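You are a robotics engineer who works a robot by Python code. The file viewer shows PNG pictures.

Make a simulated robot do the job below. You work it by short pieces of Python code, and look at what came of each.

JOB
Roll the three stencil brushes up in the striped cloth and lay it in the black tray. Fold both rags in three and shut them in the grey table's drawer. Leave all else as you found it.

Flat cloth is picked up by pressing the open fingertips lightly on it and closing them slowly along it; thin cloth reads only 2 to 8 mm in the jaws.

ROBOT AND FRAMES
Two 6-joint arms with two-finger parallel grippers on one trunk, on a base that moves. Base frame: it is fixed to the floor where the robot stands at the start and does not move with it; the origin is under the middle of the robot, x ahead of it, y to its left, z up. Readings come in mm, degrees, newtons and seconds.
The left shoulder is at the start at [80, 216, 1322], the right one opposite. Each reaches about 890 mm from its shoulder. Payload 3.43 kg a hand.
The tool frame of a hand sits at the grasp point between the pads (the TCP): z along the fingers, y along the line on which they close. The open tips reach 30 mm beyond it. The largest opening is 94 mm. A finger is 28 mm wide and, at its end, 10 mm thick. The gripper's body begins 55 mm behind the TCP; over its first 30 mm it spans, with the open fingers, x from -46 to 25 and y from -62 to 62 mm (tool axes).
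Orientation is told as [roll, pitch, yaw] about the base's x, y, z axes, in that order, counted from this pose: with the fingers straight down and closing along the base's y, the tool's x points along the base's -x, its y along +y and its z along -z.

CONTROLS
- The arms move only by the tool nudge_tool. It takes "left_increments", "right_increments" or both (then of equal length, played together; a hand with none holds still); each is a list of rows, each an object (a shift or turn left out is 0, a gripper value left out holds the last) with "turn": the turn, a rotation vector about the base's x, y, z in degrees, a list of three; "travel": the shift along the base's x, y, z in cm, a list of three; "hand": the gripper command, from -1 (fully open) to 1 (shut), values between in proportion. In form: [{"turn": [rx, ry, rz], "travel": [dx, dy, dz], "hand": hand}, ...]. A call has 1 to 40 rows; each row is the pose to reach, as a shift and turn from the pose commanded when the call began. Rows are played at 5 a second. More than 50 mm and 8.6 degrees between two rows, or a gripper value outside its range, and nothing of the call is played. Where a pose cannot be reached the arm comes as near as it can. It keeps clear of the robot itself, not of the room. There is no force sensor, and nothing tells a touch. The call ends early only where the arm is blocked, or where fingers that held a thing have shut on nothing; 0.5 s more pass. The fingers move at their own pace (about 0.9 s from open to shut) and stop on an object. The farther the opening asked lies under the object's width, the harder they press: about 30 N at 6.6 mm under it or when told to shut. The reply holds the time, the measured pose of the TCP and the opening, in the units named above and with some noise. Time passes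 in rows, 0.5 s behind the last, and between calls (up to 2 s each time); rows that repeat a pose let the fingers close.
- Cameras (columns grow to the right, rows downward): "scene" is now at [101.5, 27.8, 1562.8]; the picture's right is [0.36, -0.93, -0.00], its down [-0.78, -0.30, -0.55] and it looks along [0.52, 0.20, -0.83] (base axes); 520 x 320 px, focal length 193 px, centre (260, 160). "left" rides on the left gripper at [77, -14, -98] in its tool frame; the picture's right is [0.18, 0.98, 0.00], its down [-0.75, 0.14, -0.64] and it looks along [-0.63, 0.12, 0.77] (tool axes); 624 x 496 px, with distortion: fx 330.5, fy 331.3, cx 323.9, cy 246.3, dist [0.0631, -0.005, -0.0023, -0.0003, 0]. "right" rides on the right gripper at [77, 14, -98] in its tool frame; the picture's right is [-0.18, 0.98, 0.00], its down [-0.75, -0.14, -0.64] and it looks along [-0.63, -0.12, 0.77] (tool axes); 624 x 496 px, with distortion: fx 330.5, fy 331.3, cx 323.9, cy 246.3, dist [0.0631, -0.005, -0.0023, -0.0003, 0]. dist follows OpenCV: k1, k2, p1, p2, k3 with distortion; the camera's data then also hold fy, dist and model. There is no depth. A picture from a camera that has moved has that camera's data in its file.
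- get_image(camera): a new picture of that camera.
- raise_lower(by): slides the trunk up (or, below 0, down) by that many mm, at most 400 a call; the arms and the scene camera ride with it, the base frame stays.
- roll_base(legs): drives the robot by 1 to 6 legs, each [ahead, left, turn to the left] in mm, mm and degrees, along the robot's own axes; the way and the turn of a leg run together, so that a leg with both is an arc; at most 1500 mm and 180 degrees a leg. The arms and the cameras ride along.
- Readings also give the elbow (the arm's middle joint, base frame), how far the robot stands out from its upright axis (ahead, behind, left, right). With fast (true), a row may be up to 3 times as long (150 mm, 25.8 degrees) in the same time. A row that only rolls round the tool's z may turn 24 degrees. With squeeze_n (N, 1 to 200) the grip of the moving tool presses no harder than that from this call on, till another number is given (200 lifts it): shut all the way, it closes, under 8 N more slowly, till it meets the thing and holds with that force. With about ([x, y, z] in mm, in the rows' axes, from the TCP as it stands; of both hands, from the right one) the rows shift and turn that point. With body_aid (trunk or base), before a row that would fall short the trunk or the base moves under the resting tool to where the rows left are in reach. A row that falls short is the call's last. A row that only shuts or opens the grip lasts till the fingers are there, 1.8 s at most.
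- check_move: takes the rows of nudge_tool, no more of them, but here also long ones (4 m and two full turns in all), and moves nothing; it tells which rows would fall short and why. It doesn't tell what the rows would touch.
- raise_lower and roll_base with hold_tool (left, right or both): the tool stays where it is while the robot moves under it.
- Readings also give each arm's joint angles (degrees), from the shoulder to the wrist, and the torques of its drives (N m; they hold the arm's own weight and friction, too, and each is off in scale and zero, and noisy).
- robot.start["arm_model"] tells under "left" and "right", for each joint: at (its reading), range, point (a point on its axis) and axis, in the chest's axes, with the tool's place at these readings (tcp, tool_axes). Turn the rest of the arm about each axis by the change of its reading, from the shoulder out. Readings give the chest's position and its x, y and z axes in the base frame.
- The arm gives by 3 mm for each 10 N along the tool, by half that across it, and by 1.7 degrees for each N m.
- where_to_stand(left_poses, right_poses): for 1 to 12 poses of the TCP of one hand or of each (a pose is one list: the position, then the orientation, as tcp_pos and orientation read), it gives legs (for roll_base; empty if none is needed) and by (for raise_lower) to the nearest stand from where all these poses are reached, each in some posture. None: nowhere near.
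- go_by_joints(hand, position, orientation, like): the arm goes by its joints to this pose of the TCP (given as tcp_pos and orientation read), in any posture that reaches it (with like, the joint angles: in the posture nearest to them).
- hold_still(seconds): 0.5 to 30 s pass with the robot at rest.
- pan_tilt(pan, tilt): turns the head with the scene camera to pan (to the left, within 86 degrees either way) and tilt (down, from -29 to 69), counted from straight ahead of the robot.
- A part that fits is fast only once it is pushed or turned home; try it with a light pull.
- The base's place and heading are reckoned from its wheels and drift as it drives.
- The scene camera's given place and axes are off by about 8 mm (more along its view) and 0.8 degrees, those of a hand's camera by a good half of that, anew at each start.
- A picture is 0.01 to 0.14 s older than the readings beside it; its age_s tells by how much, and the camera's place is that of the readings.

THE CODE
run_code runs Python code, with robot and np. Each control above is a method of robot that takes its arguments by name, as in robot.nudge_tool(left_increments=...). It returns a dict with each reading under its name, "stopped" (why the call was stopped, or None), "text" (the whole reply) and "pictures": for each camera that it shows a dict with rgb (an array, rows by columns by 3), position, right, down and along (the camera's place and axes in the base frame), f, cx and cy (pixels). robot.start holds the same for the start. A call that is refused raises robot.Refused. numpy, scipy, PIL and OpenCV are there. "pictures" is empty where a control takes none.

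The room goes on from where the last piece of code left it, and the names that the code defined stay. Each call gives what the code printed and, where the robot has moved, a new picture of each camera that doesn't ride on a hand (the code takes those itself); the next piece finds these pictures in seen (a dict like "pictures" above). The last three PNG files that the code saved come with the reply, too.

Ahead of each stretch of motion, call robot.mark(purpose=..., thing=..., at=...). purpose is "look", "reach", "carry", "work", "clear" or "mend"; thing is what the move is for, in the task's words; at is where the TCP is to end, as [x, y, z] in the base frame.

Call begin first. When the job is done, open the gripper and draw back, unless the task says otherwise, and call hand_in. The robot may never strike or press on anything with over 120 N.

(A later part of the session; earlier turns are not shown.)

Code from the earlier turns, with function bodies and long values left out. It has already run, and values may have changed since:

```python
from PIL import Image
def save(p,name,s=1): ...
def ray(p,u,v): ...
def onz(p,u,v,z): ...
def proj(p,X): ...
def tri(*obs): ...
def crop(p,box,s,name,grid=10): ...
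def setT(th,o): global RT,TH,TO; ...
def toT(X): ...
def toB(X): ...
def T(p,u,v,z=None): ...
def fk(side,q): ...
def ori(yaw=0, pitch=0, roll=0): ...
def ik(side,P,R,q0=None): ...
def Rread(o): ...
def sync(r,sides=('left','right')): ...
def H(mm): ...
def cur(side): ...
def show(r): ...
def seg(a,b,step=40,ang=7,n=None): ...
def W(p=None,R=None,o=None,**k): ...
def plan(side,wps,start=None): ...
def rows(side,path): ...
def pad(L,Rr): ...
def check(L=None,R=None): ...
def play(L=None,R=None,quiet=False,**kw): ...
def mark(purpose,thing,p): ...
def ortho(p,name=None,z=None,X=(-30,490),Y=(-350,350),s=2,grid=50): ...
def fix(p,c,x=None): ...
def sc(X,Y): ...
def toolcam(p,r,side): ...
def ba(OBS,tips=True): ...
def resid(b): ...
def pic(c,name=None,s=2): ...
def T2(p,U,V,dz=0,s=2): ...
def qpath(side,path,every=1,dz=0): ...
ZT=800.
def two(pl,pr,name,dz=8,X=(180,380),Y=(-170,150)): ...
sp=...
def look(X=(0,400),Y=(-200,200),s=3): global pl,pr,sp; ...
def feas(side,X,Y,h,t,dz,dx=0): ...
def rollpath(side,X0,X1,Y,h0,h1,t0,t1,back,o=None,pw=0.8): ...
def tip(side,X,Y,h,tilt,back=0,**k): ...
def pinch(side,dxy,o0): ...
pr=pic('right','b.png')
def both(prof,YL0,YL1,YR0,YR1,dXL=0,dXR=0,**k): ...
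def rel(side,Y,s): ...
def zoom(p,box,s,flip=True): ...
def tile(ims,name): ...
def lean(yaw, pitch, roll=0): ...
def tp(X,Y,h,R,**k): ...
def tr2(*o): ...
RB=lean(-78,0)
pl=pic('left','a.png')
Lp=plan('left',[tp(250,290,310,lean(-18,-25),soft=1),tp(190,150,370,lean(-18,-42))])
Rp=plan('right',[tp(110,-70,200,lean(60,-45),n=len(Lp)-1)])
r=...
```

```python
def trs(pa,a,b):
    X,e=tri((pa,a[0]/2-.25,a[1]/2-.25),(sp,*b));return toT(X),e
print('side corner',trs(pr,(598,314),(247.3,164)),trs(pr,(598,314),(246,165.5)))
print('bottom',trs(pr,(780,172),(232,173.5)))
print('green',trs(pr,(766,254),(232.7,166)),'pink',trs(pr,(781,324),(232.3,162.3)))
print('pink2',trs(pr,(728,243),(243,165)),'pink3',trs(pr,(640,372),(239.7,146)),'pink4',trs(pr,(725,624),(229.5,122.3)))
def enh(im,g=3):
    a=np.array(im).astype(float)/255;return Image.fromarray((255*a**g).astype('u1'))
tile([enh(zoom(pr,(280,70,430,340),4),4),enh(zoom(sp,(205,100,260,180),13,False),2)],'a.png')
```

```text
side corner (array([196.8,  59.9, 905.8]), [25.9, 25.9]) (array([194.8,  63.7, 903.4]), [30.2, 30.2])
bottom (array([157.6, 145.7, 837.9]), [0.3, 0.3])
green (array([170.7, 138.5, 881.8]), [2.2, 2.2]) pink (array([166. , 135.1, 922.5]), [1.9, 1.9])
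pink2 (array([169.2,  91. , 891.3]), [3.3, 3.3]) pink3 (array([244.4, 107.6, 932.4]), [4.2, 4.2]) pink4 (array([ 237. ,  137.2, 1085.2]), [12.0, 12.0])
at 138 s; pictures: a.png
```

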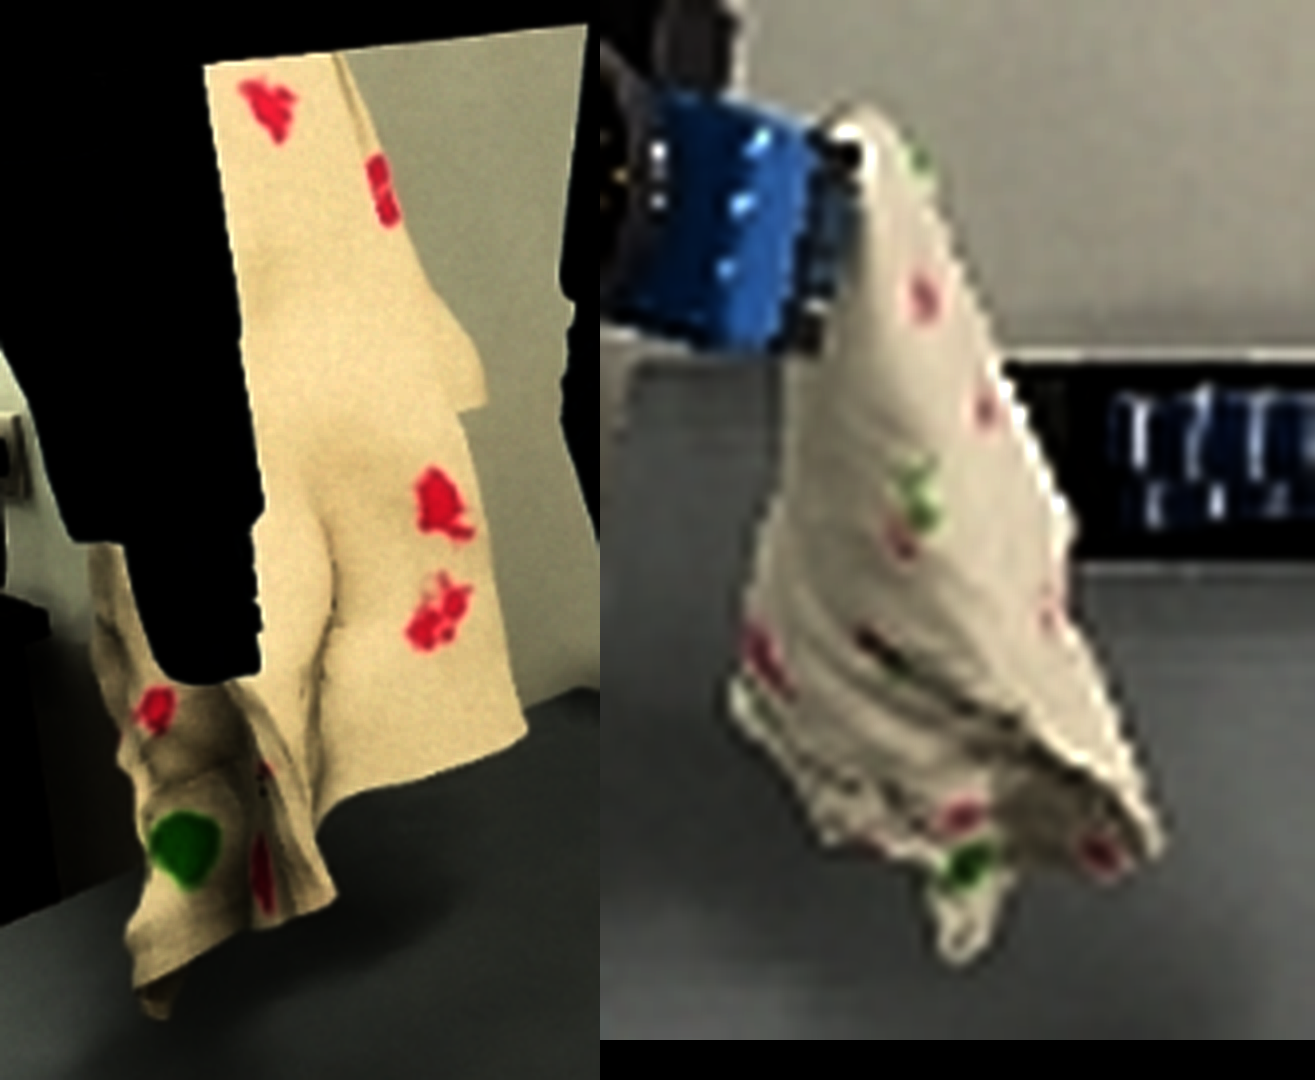

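```python
Lp=plan('left',[tp(200,165,405,ori(-90,-50),ang=7.5)])
Rp=plan('right',[tp(165,-60,165,lean(85,-58),n=6)])
qpath('left',Lp,4);qpath('right',Rp,3)
r=check(Lp,Rp)
if 'every row' in r['text']:
    mark('work','white rag',Lp[-1][0]);play(Lp,Rp);r=robot.hold_still(seconds=1);look();crop(sp,(170,60,330,220),7,'c.png')
    tile([enh(zoom(pr,(180,20,480,340),3),3)],'a.png')
```

```text
0 [ 171.5  157.  1195.2] [-6, 22, 0, 133, 7, -113, -13] 0.0
4 [ 173.7  160.2 1206.8] [-9, 23, 0, 133, -1, -113, -42] 0.0
8 [ 175.9  163.4 1218.5] [-11, 22, 0, 135, -7, -110, -71] 0.0
10 [ 177.   165.  1224.3] [-12, 21, 0, 136, -9, -107, -85] 0.0
0 [ 110.   -87.9 1014.5] [4, 1, 0, 117, 43, -94, -55] 0.0
3 [141.7 -86.4 994.3] [7, 9, 0, 100, 54, -96, -70] 0.0
5 [162.8 -85.3 980.9] [8, 15, 0, 87, 59, -98, -81] 0.0
every row is in reach
l [ 177.   165.2 1224.8] rpy [ 50.    0.  -90.2] open 2.7 q [-12, 22, 0, 136, -9, -108, -86]
r [162.3 -85.5 981.8] rpy [  0.3 -58.2  84.6] open 38.3 q [8, 15, 0, 87, 59, -98, -81]
t 141.5 chest [-377.    12.8 1401.8] stopped None
at 144 s; pictures: scene, b.png, c.png, a.png
```

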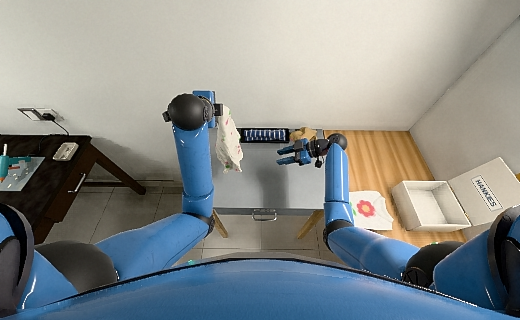

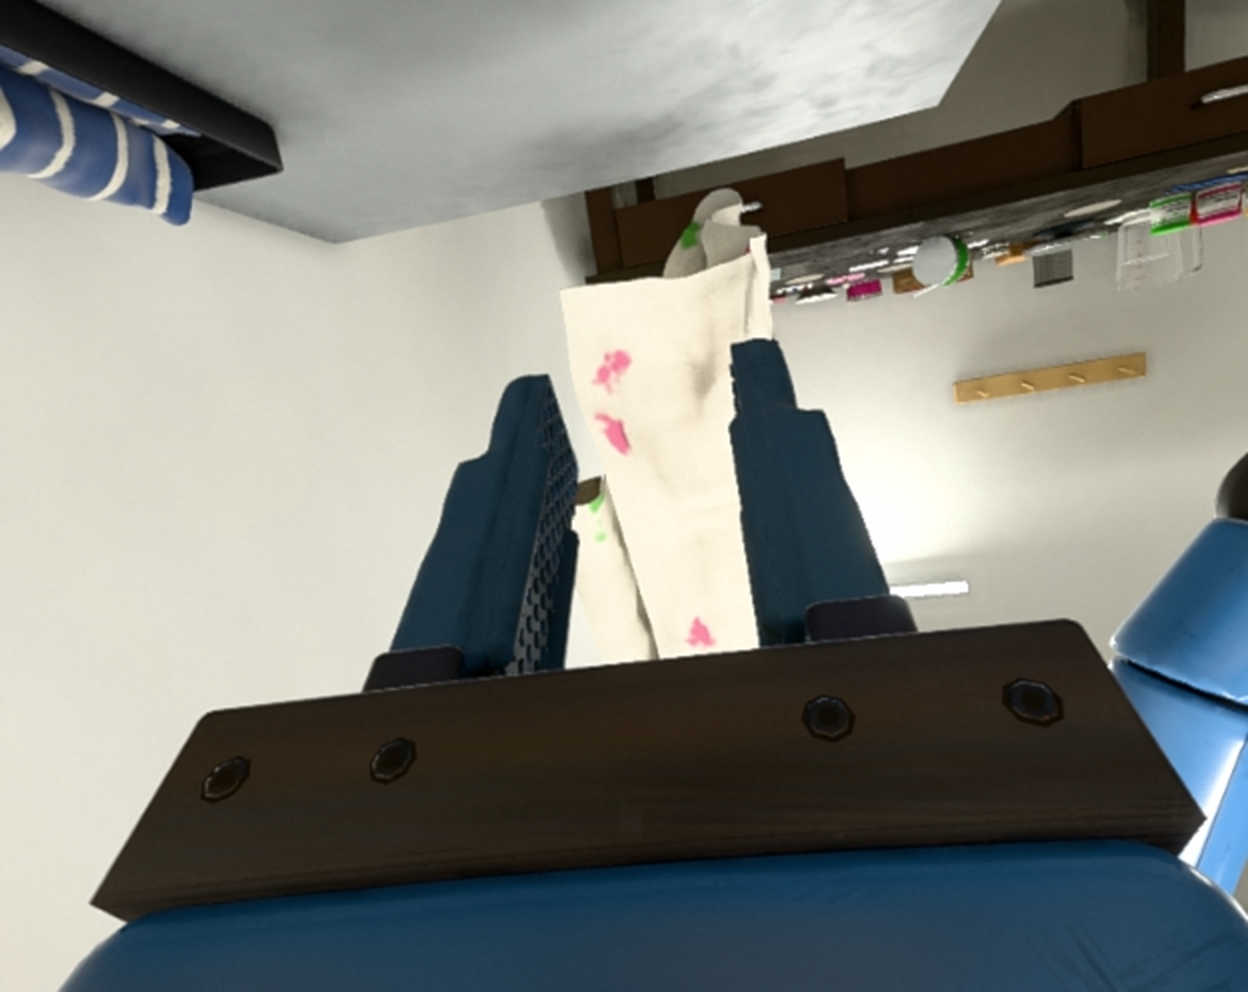

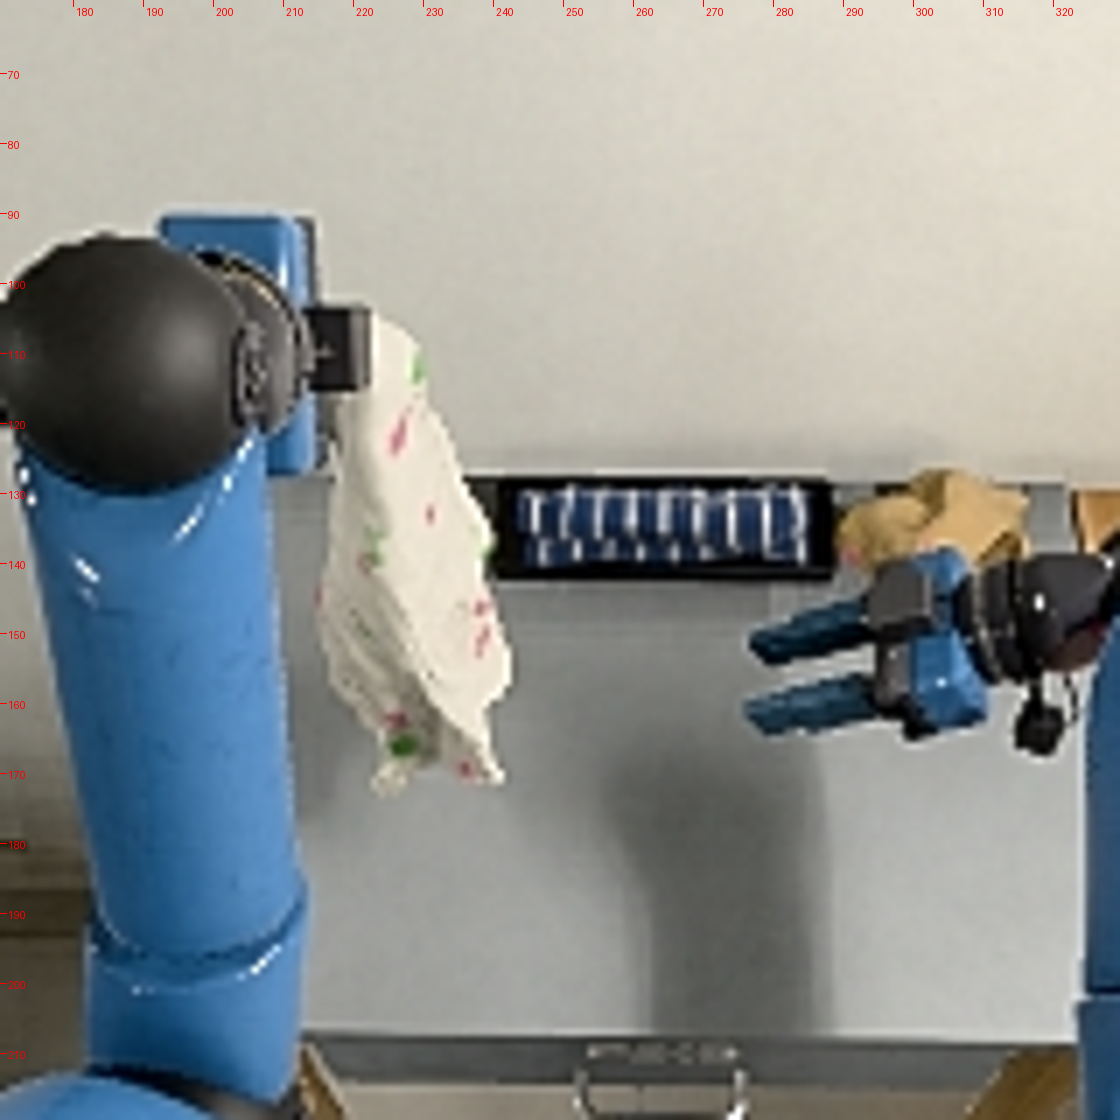

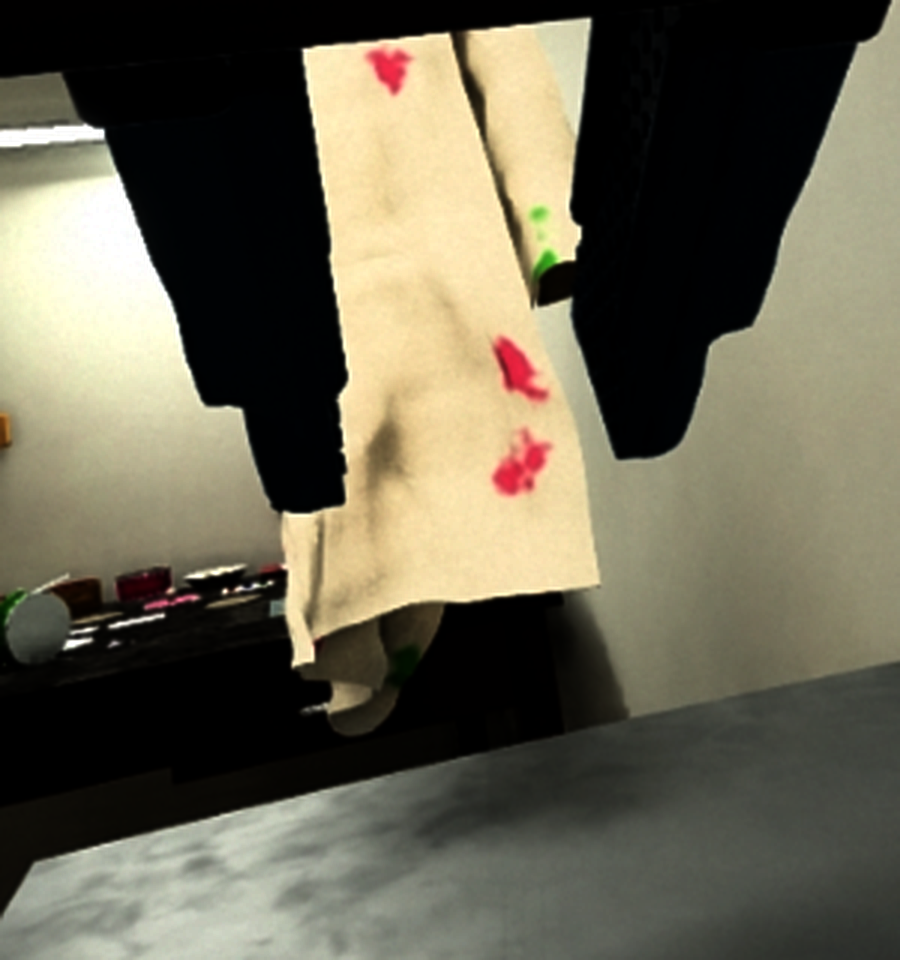

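```python
print('hand',tp(200,165,405,ori(-90,-50))['p'])
for n,a,b_ in [('corner',(561,290),(242.3,155)),('corner',(561,290),(241.8,157.5)),('fold tip',(762,236),(241,171)),('pinkA',(612,370),(238.5,151)),('pinkB',(612,432),(238.3,146.3)),('pinkC',(700,633),(231,132.8)),('green',(597,503),(239.3,138.7)),('bottom',(722,190),(224,172.5))]:
    print(n,trs(pr,a,b_))
tile([enh(zoom(pr,(265,130,345,340),5),3),enh(zoom(sp,(205,95,260,180),12,False),2)],'a.png');save(pl,'b.png',2)
```

```text
hand [ 177.   165.  1224.3]
corner (array([222.3,  94.6, 906. ]), [4.1, 4.1])
corner (array([217.5,  95.9, 902.9]), [9.9, 9.9])
fold tip (array([134.6,  96.6, 903. ]), [0.8, 0.8])
pinkA (array([211.6, 108.2, 946.3]), [0.1, 0.1])
pinkB (array([216.1, 106.6, 975.5]), [0.1, 0.1])
pinkC (array([ 192.5,  122.3, 1088.8]), [2.2, 2.2])
green (array([ 229. ,  100.4, 1009.2]), [1.2, 1.2])
bottom (array([151.7, 179.7, 858.7]), [0.1, 0.1])
at 144 s; pictures: a.png, b.png
```

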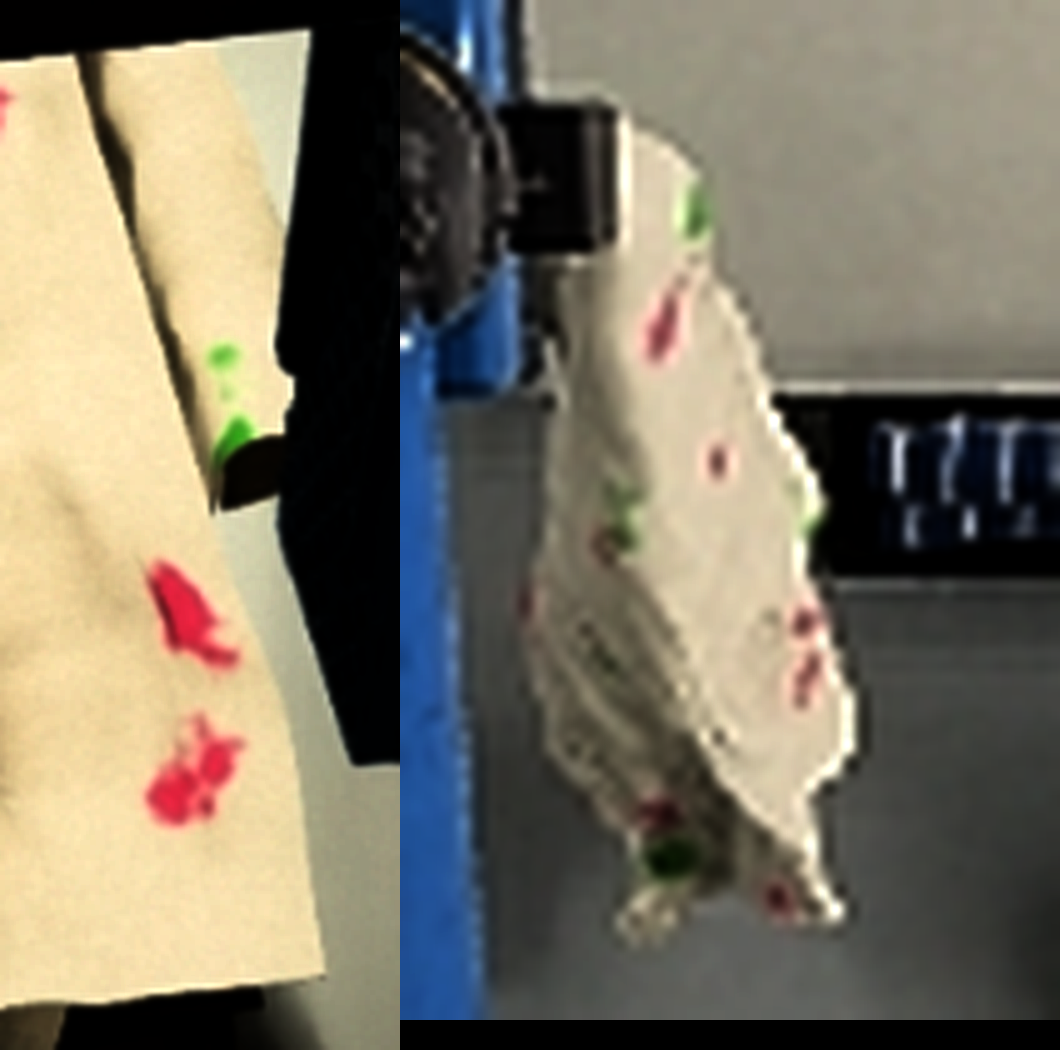

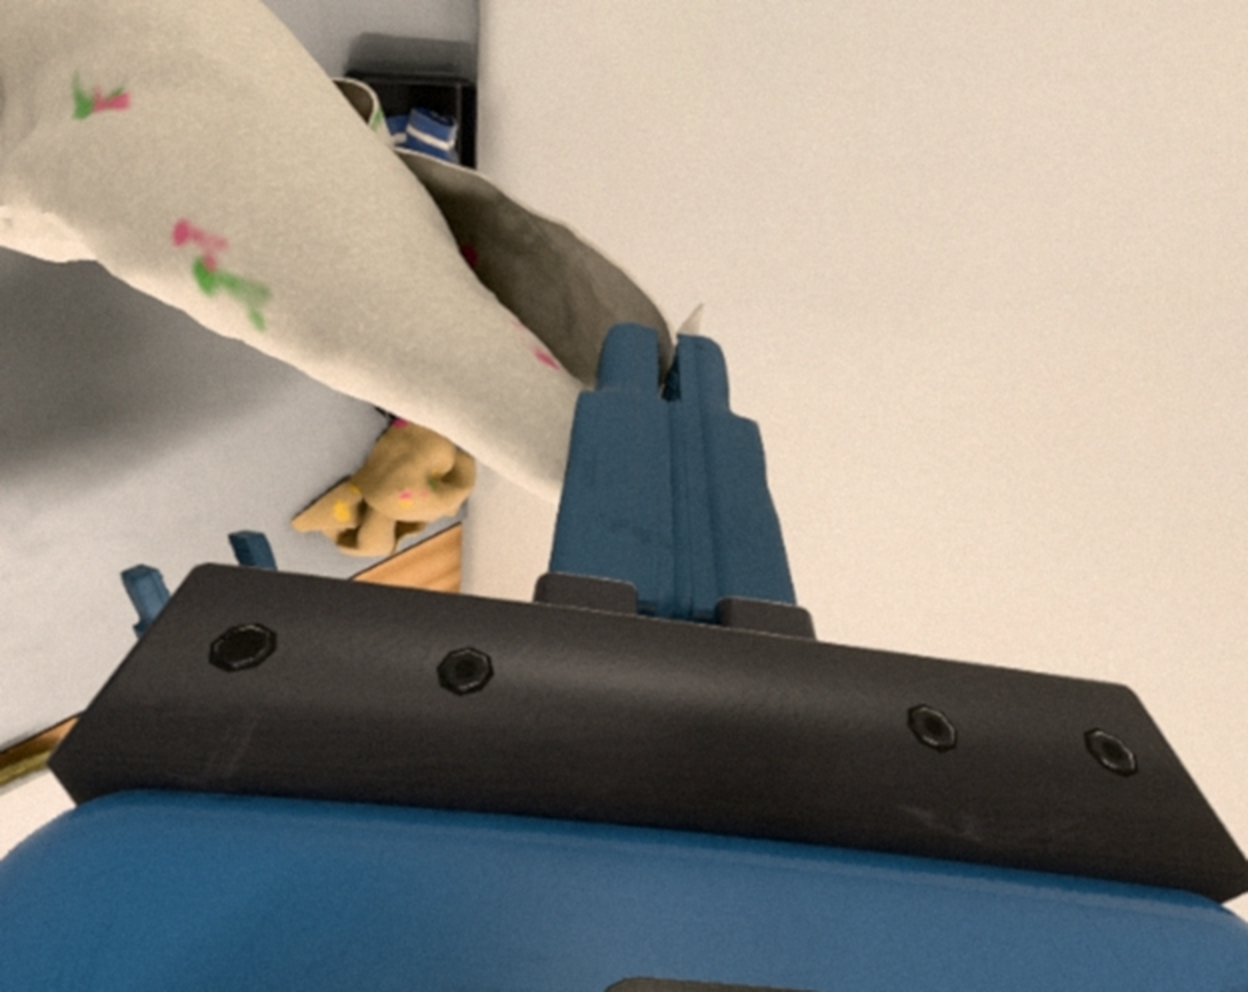

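```python
RS=ori(-145,-50)
Lp=plan('left',[tp(225,150,425,RS,ang=7)])
qpath('left',Lp,4)
r=check(Lp,None)
if 'every row' in r['text']:
    mark('work','white rag',Lp[-1][0]);play(Lp,None);r=robot.hold_still(seconds=1);look();crop(sp,(170,60,330,220),7,'c.png')
    tile([enh(zoom(pr,(180,20,480,340),3),3)],'a.png')
```

```text
0 [ 180.1  163.1 1226.8] [-12, 22, 0, 135, -9, -108, -92] 0.0
4 [ 192.6  155.6 1236.8] [-13, 25, 0, 133, -10, -108, -119] 0.0
7 [ 202.   150.  1244.3] [-13, 27, 0, 131, -10, -108, -140] 0.0
every row is in reach
l [ 202.4  150.4 1245.2] rpy [  34.2   39.1 -132.5] open 2.7 q [-13, 27, 0, 131, -11, -108, -140]
r [162.5 -85.5 981.7] rpy [  0.3 -58.2  84.5] open 38.3 q [8, 15, 0, 87, 59, -98, -81]
t 146.5 chest [-376.6   12.8 1401.8] stopped None
at 149 s; pictures: scene, b.png, c.png, a.png
```

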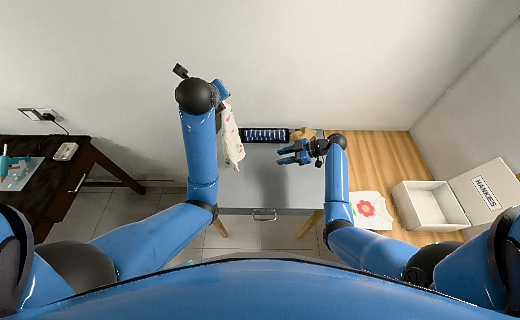

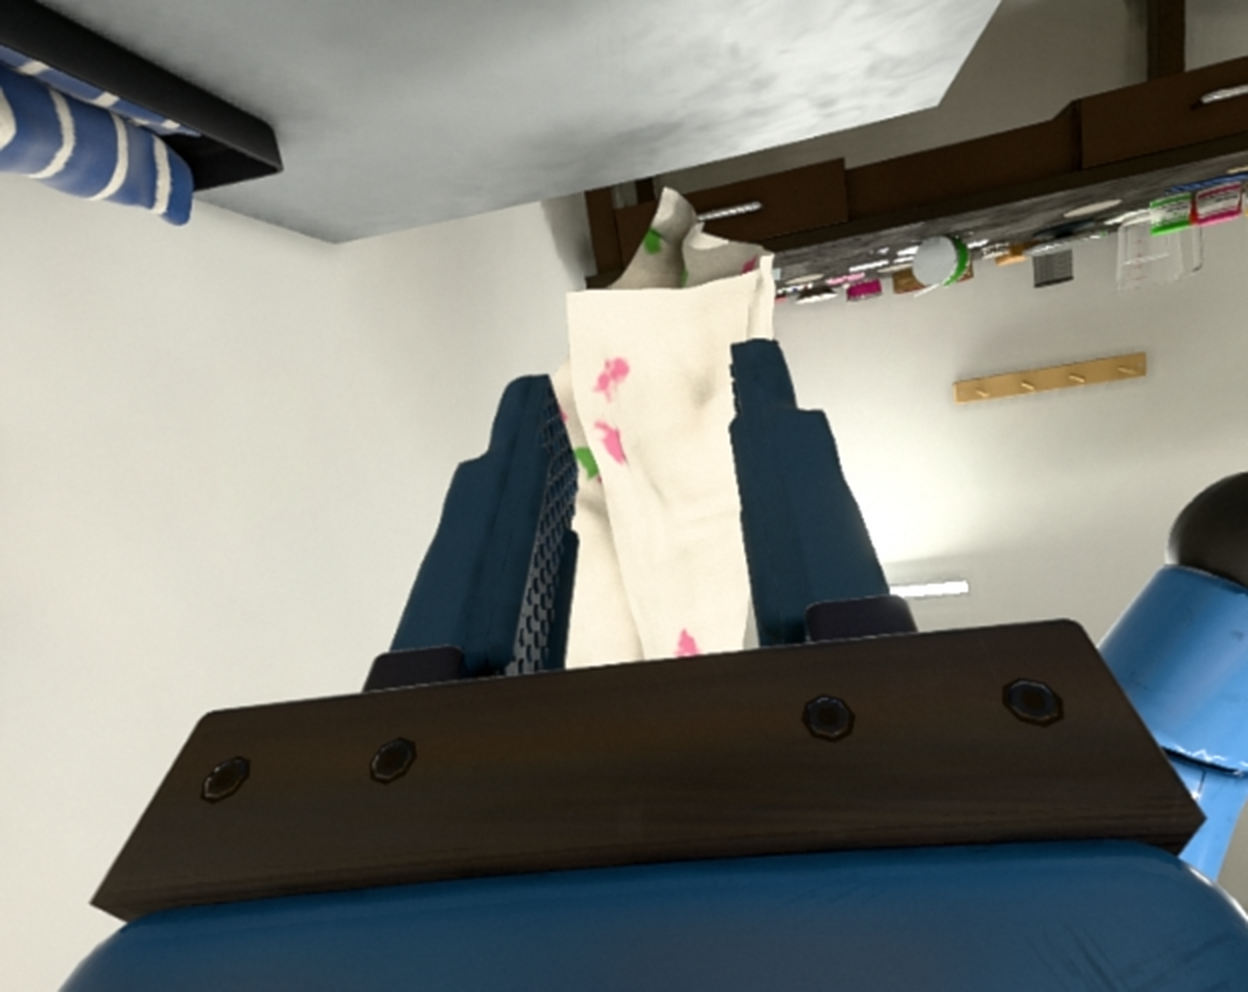

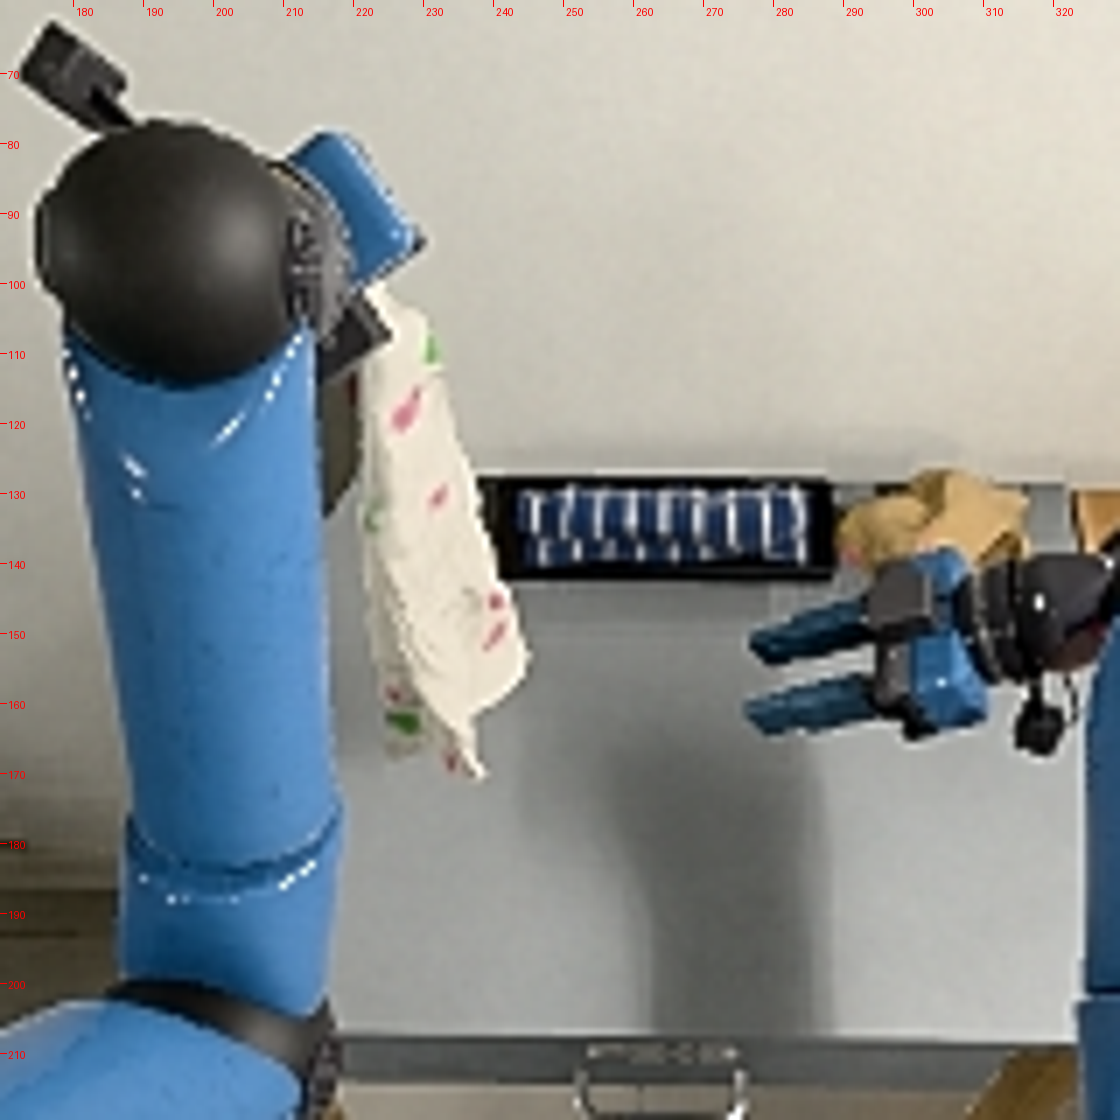

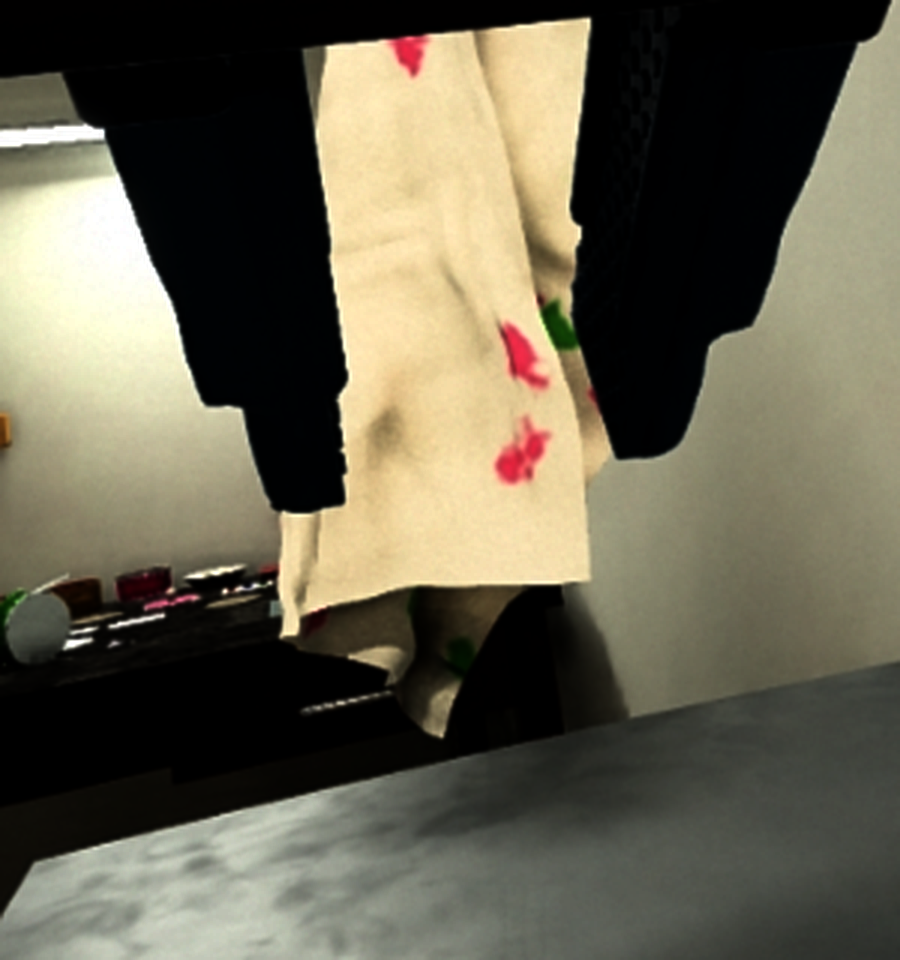

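```python
Lp=plan('left',[tp(220,85,410,ori(-125,-48),n=3),tp(220,42,372,ori(-112,-46),n=2,soft=1),tp(220,55,325,ori(-104,-44),n=2),tp(220,110,270,ori(-96,-40),n=3),tp(220,170,215,ori(-90,-35),n=3),tp(220,215,160,ori(-90,-30),n=3)])
Rp=plan('right',[tp(165,-150,160,lean(88,-42),n=3),tp(190,-125,125,lean(90,-16),n=5)])
qpath('left',Lp,4);qpath('right',Rp,3)
r=check(Lp,Rp)
if 'every row' in r['text']:
    mark('work','white rag',Lp[-1][0]);play(Lp,Rp);look(X=(50,400),Y=(-150,300))
```

```text
0 [ 200.6  128.3 1239.5] [-17, 27, 0, 130, -13, -108, -132] 0.0
4 [ 198.4   47.6 1191.9] [-28, 25, 0, 121, -20, -103, -97] 0.0
8 [ 200.2   91.7 1110.8] [-21, 17, 0, 119, -14, -96, -84] 0.0
12 [ 202.8  170.  1039.6] [-9, 11, 0, 114, -5, -91, -83] 0.0
15 [205. 215. 986.] [-2, 10, 0, 107, -1, -87, -88] 0.0
0 [ 163.3 -113.6  981.4] [10, 16, 0, 88, 54, -103, -82] 0.0
3 [ 169.4 -162.7  976.6] [11, 20, 0, 89, 39, -110, -85] 0.0
6 [ 184.9 -140.6  959.5] [2, 22, 0, 88, 22, -109, -84] 0.0
7 [ 190.  -133.3  953.8] [-1, 23, 0, 87, 17, -108, -83] 0.0
every row is in reach
l [204.6 215.4 985.8] rpy [ 29.9  -0.1 -90.3] open 2.7 q [-2, 10, 0, 107, -1, -87, -88]
r [ 189.5 -132.8  954.9] rpy [  0.  -16.1  90. ] open 38.3 q [-1, 23, 0, 87, 17, -108, -83]
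t 153.0 chest [-376.8   13.  1401.8] stopped None
at 154 s; pictures: scene, a.png, b.png, c.png
```

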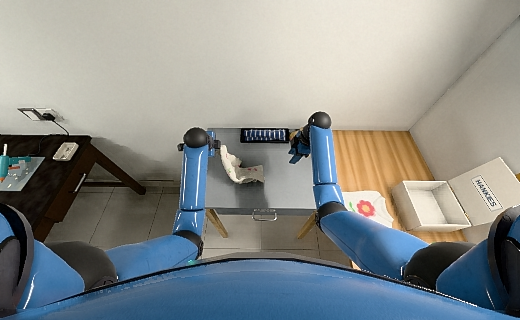

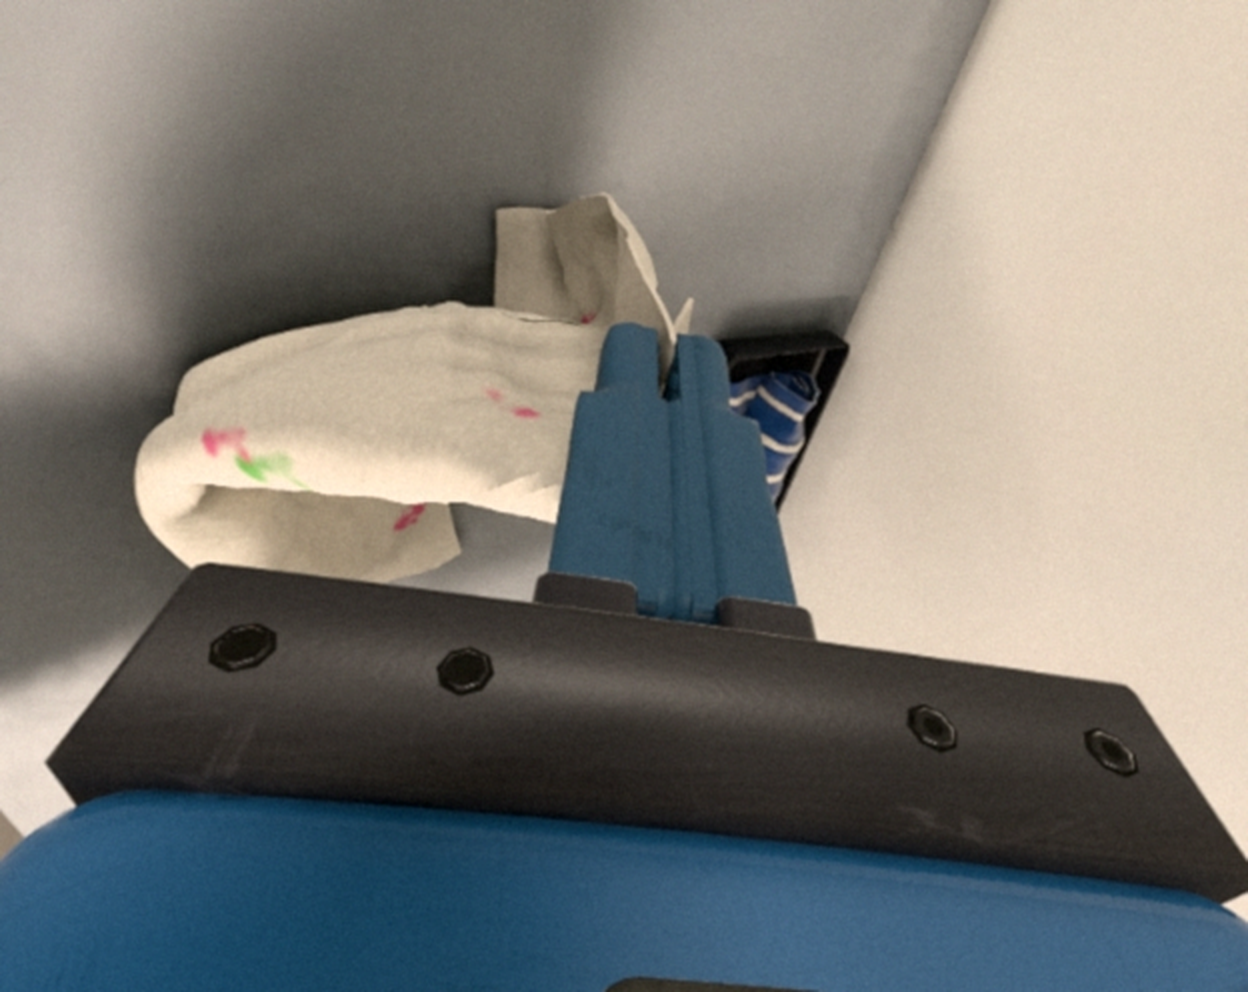

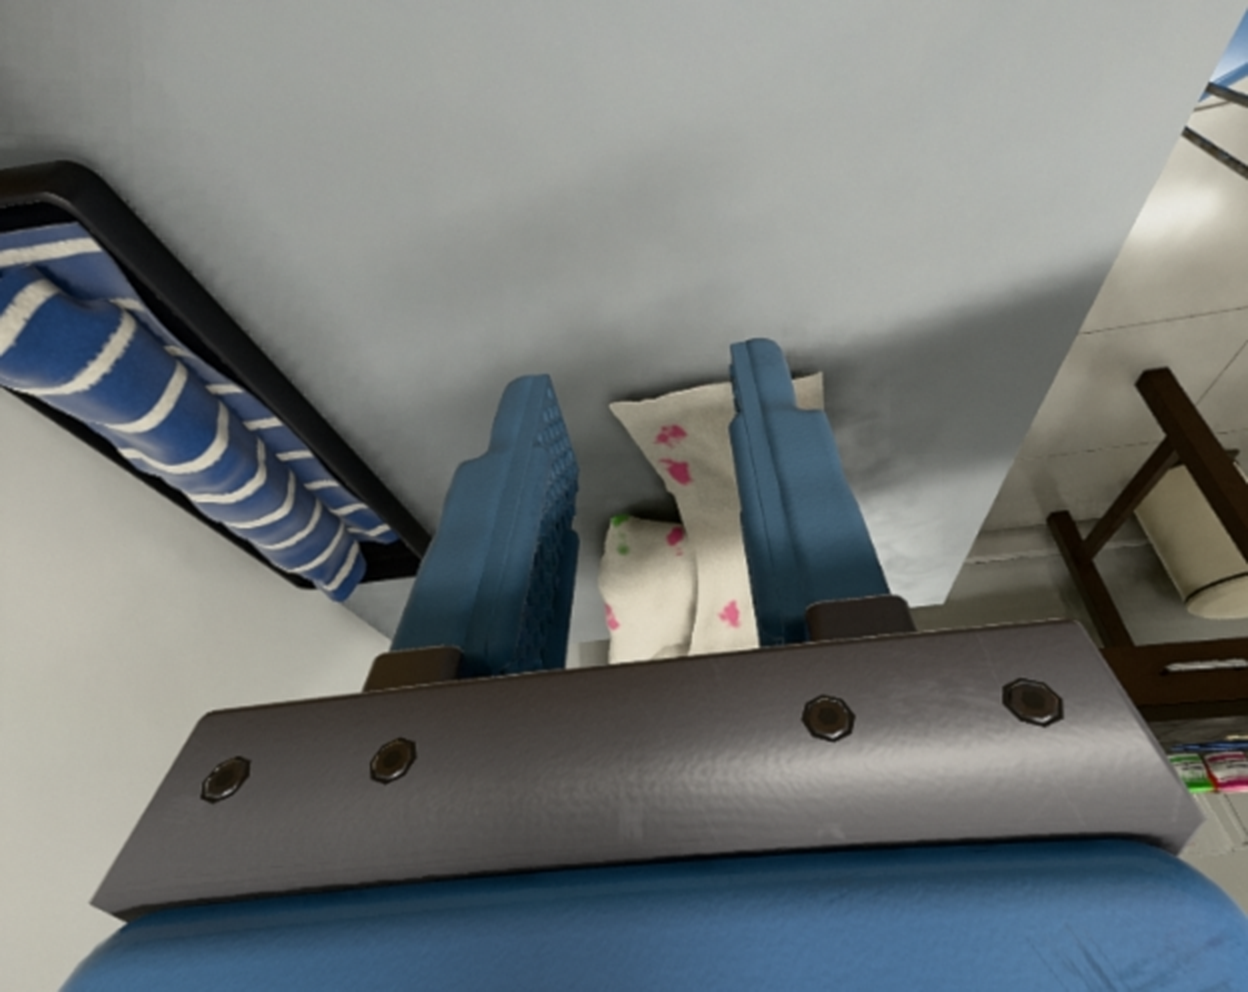

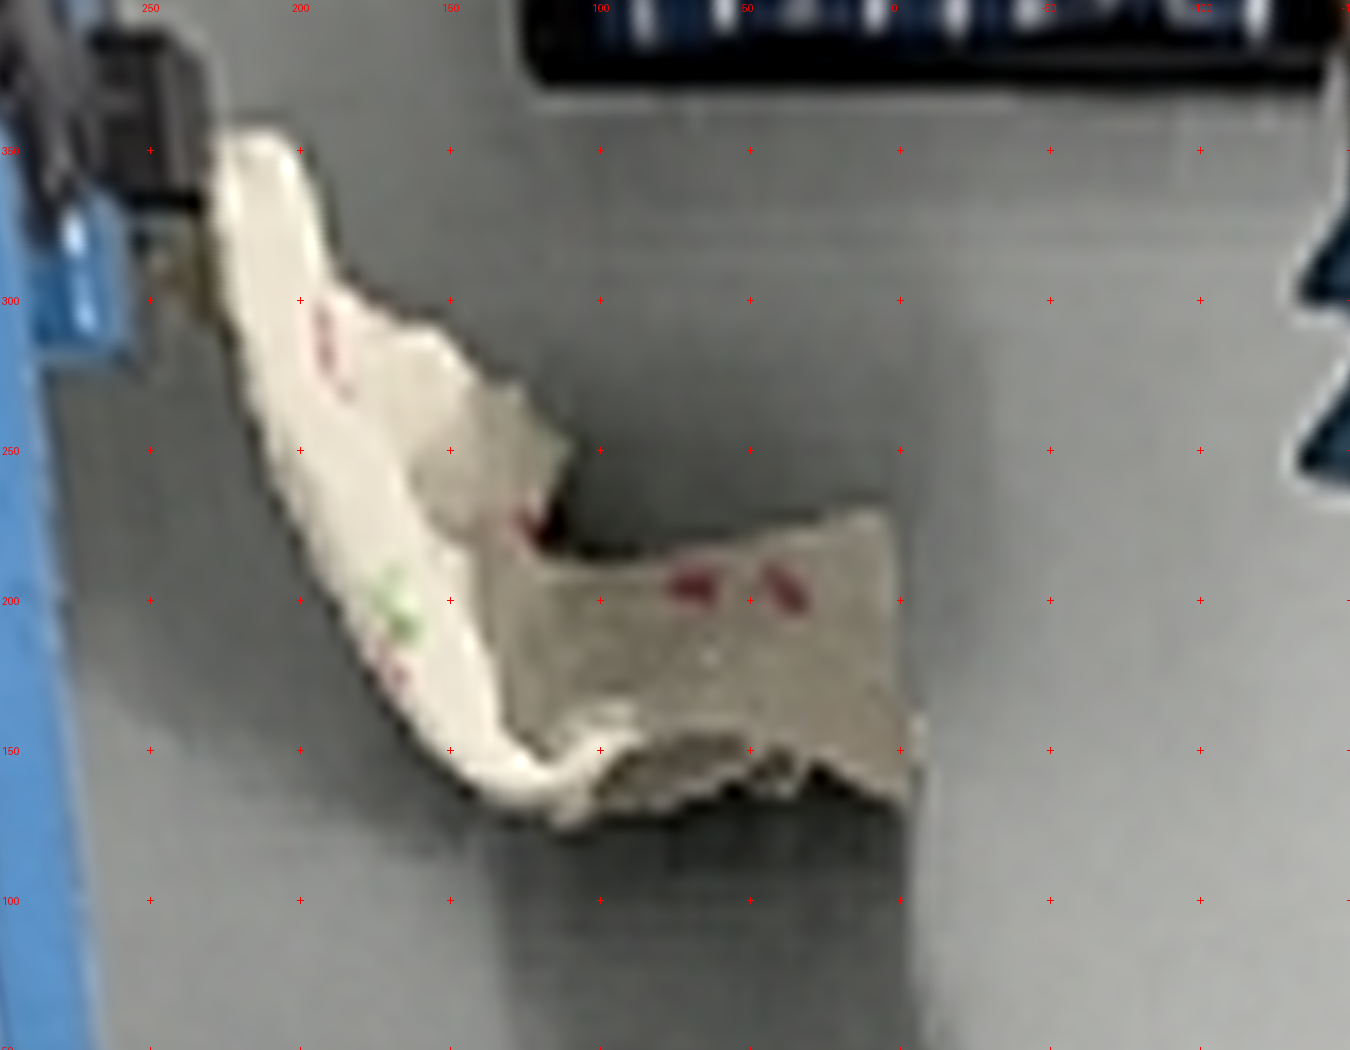

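```python
print(tr2((pr,610,404),(pl,461,551)),T2(pr,610,404,2),T2(pr,665,482,3),T2(pr,728,382,3))
RC=lean(95,0)
Rp=plan('right',[tp(198,-15,45,lean(94,-4),o=44,soft=1),tp(197,16,16,RC,n=2)])
qpath('right',Rp,3)
r=check(None,Rp)
if 'every row' in r['text']:
    mark('reach','white rag',Rp[-1][0]);play(None,Rp);pr=pic('right','a.png');ortho(pr,'b.png',z=ZT+2,X=(120,280),Y=(-40,120),s=5,grid=20)
```

```text
(array([227. ,   6.2, 802.2]), [1.5, 1.5]) [225.6   5.9 802. ] [209.   78.4 803. ] [166.4   2.4 803. ]
0 [ 192.  -104.2  934.1] [-6, 23, 0, 83, 13, -104, -81] 0.0
3 [197.6 -19.6 876. ] [-18, 28, 0, 65, 4, -92, -75] 0.0
5 [197.  16. 846.] [-24, 33, 0, 52, 0, -85, -71] 0.0
every row is in reach
l [204.9 215.1 986.4] rpy [ 29.9  -0.1 -90.2] open 2.7 q [-2, 10, 0, 107, -1, -87, -88]
r [196.4  16.6 846.7] rpy [ 0.3  0.1 94.9] open 42.4 q [-24, 33, 0, 52, 0, -85, -71]
t 155.3 chest [-376.8   13.  1401.8] stopped None
at 155 s; pictures: scene, a.png, b.png
```

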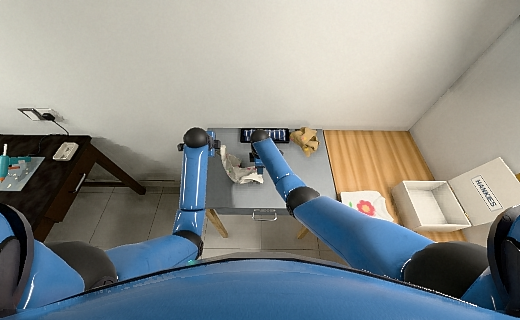

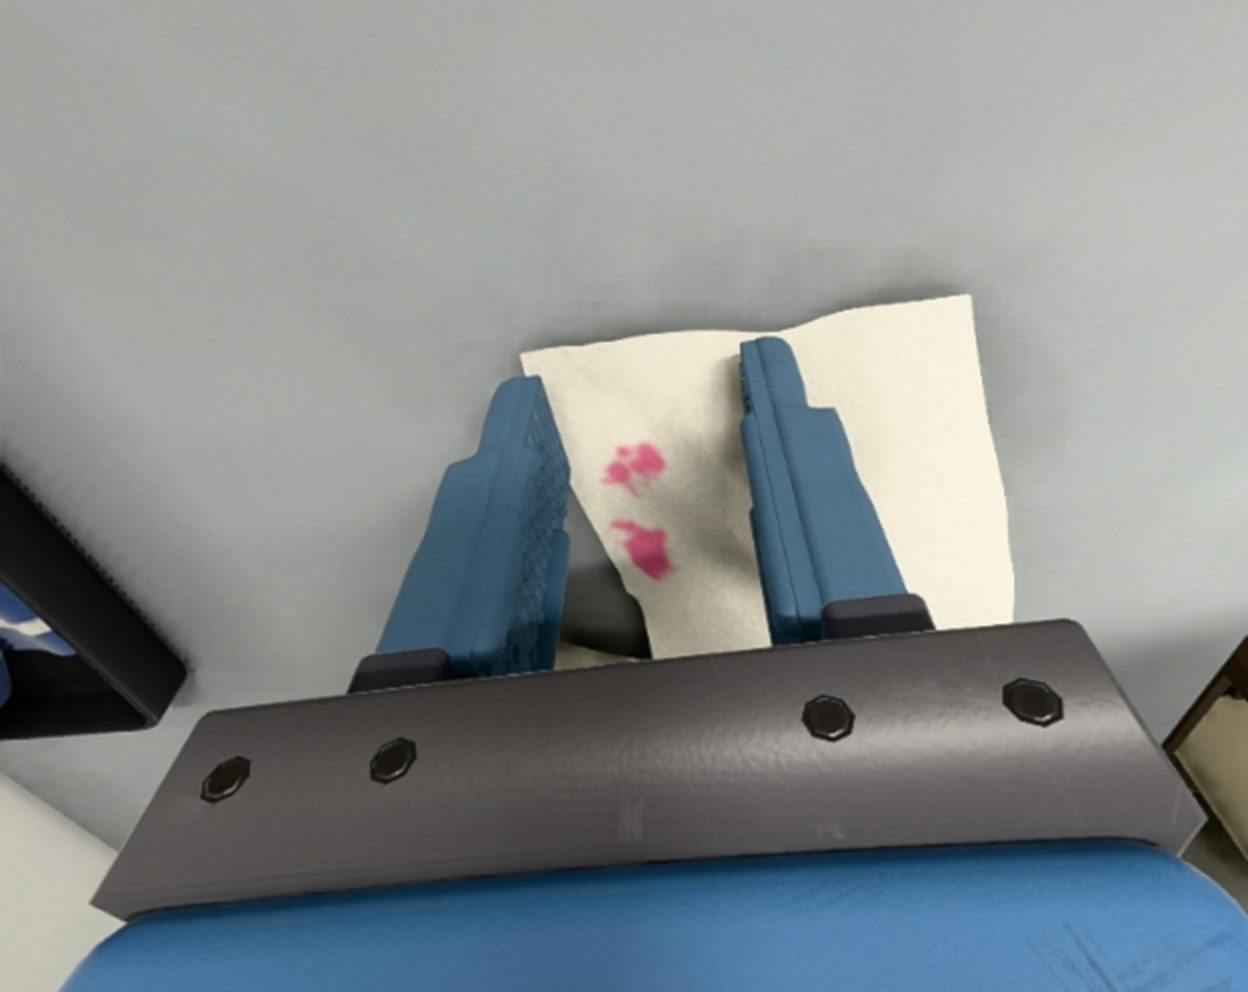

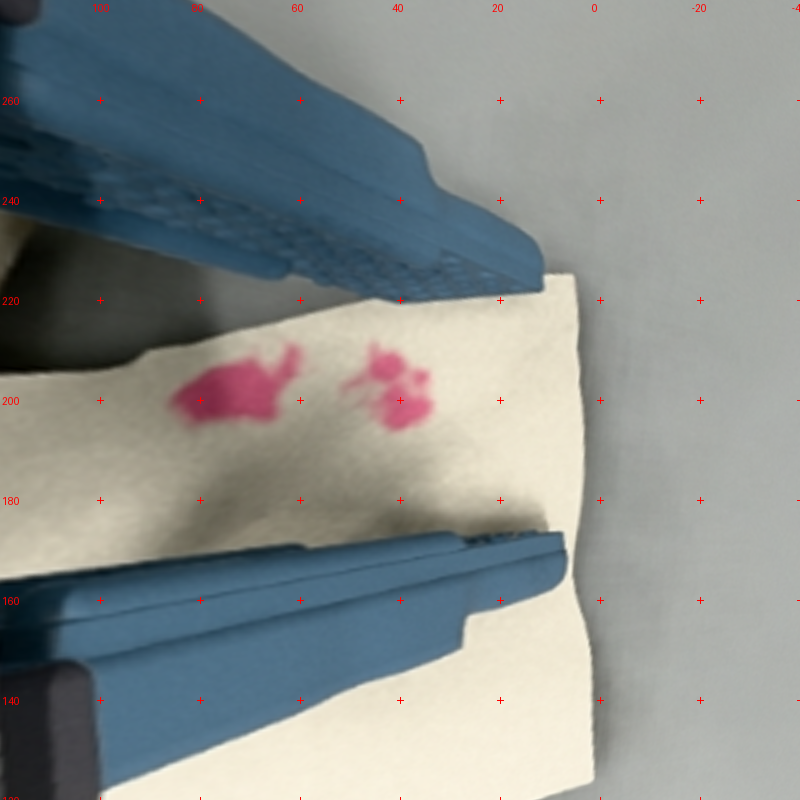

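```python
mark('work','white rag',[198,19,828])
r=play(None,plan('right',[tp(198,19,6,RC,o=38,n=1),tp(198,19,-2,RC,n=2)]),quiet=True)
r=play(None,pinch('right',(-4,0),38),squeeze_n=20)
pr=pic('right','a.png')
```

```text
l [204.3 214.9 986.8] rpy [ 29.9   0.  -90.2] open 2.7 q [-2, 10, 0, 107, -1, -87, -88]
r [194.3  19.6 832.3] rpy [ 0.1 -0.4 95. ] open 1.9 q [-24, 33, 0, 49, 0, -82, -71]
t 159.6 chest [-377.7   12.7 1401.8] stopped None
at 160 s; pictures: scene, a.png
```

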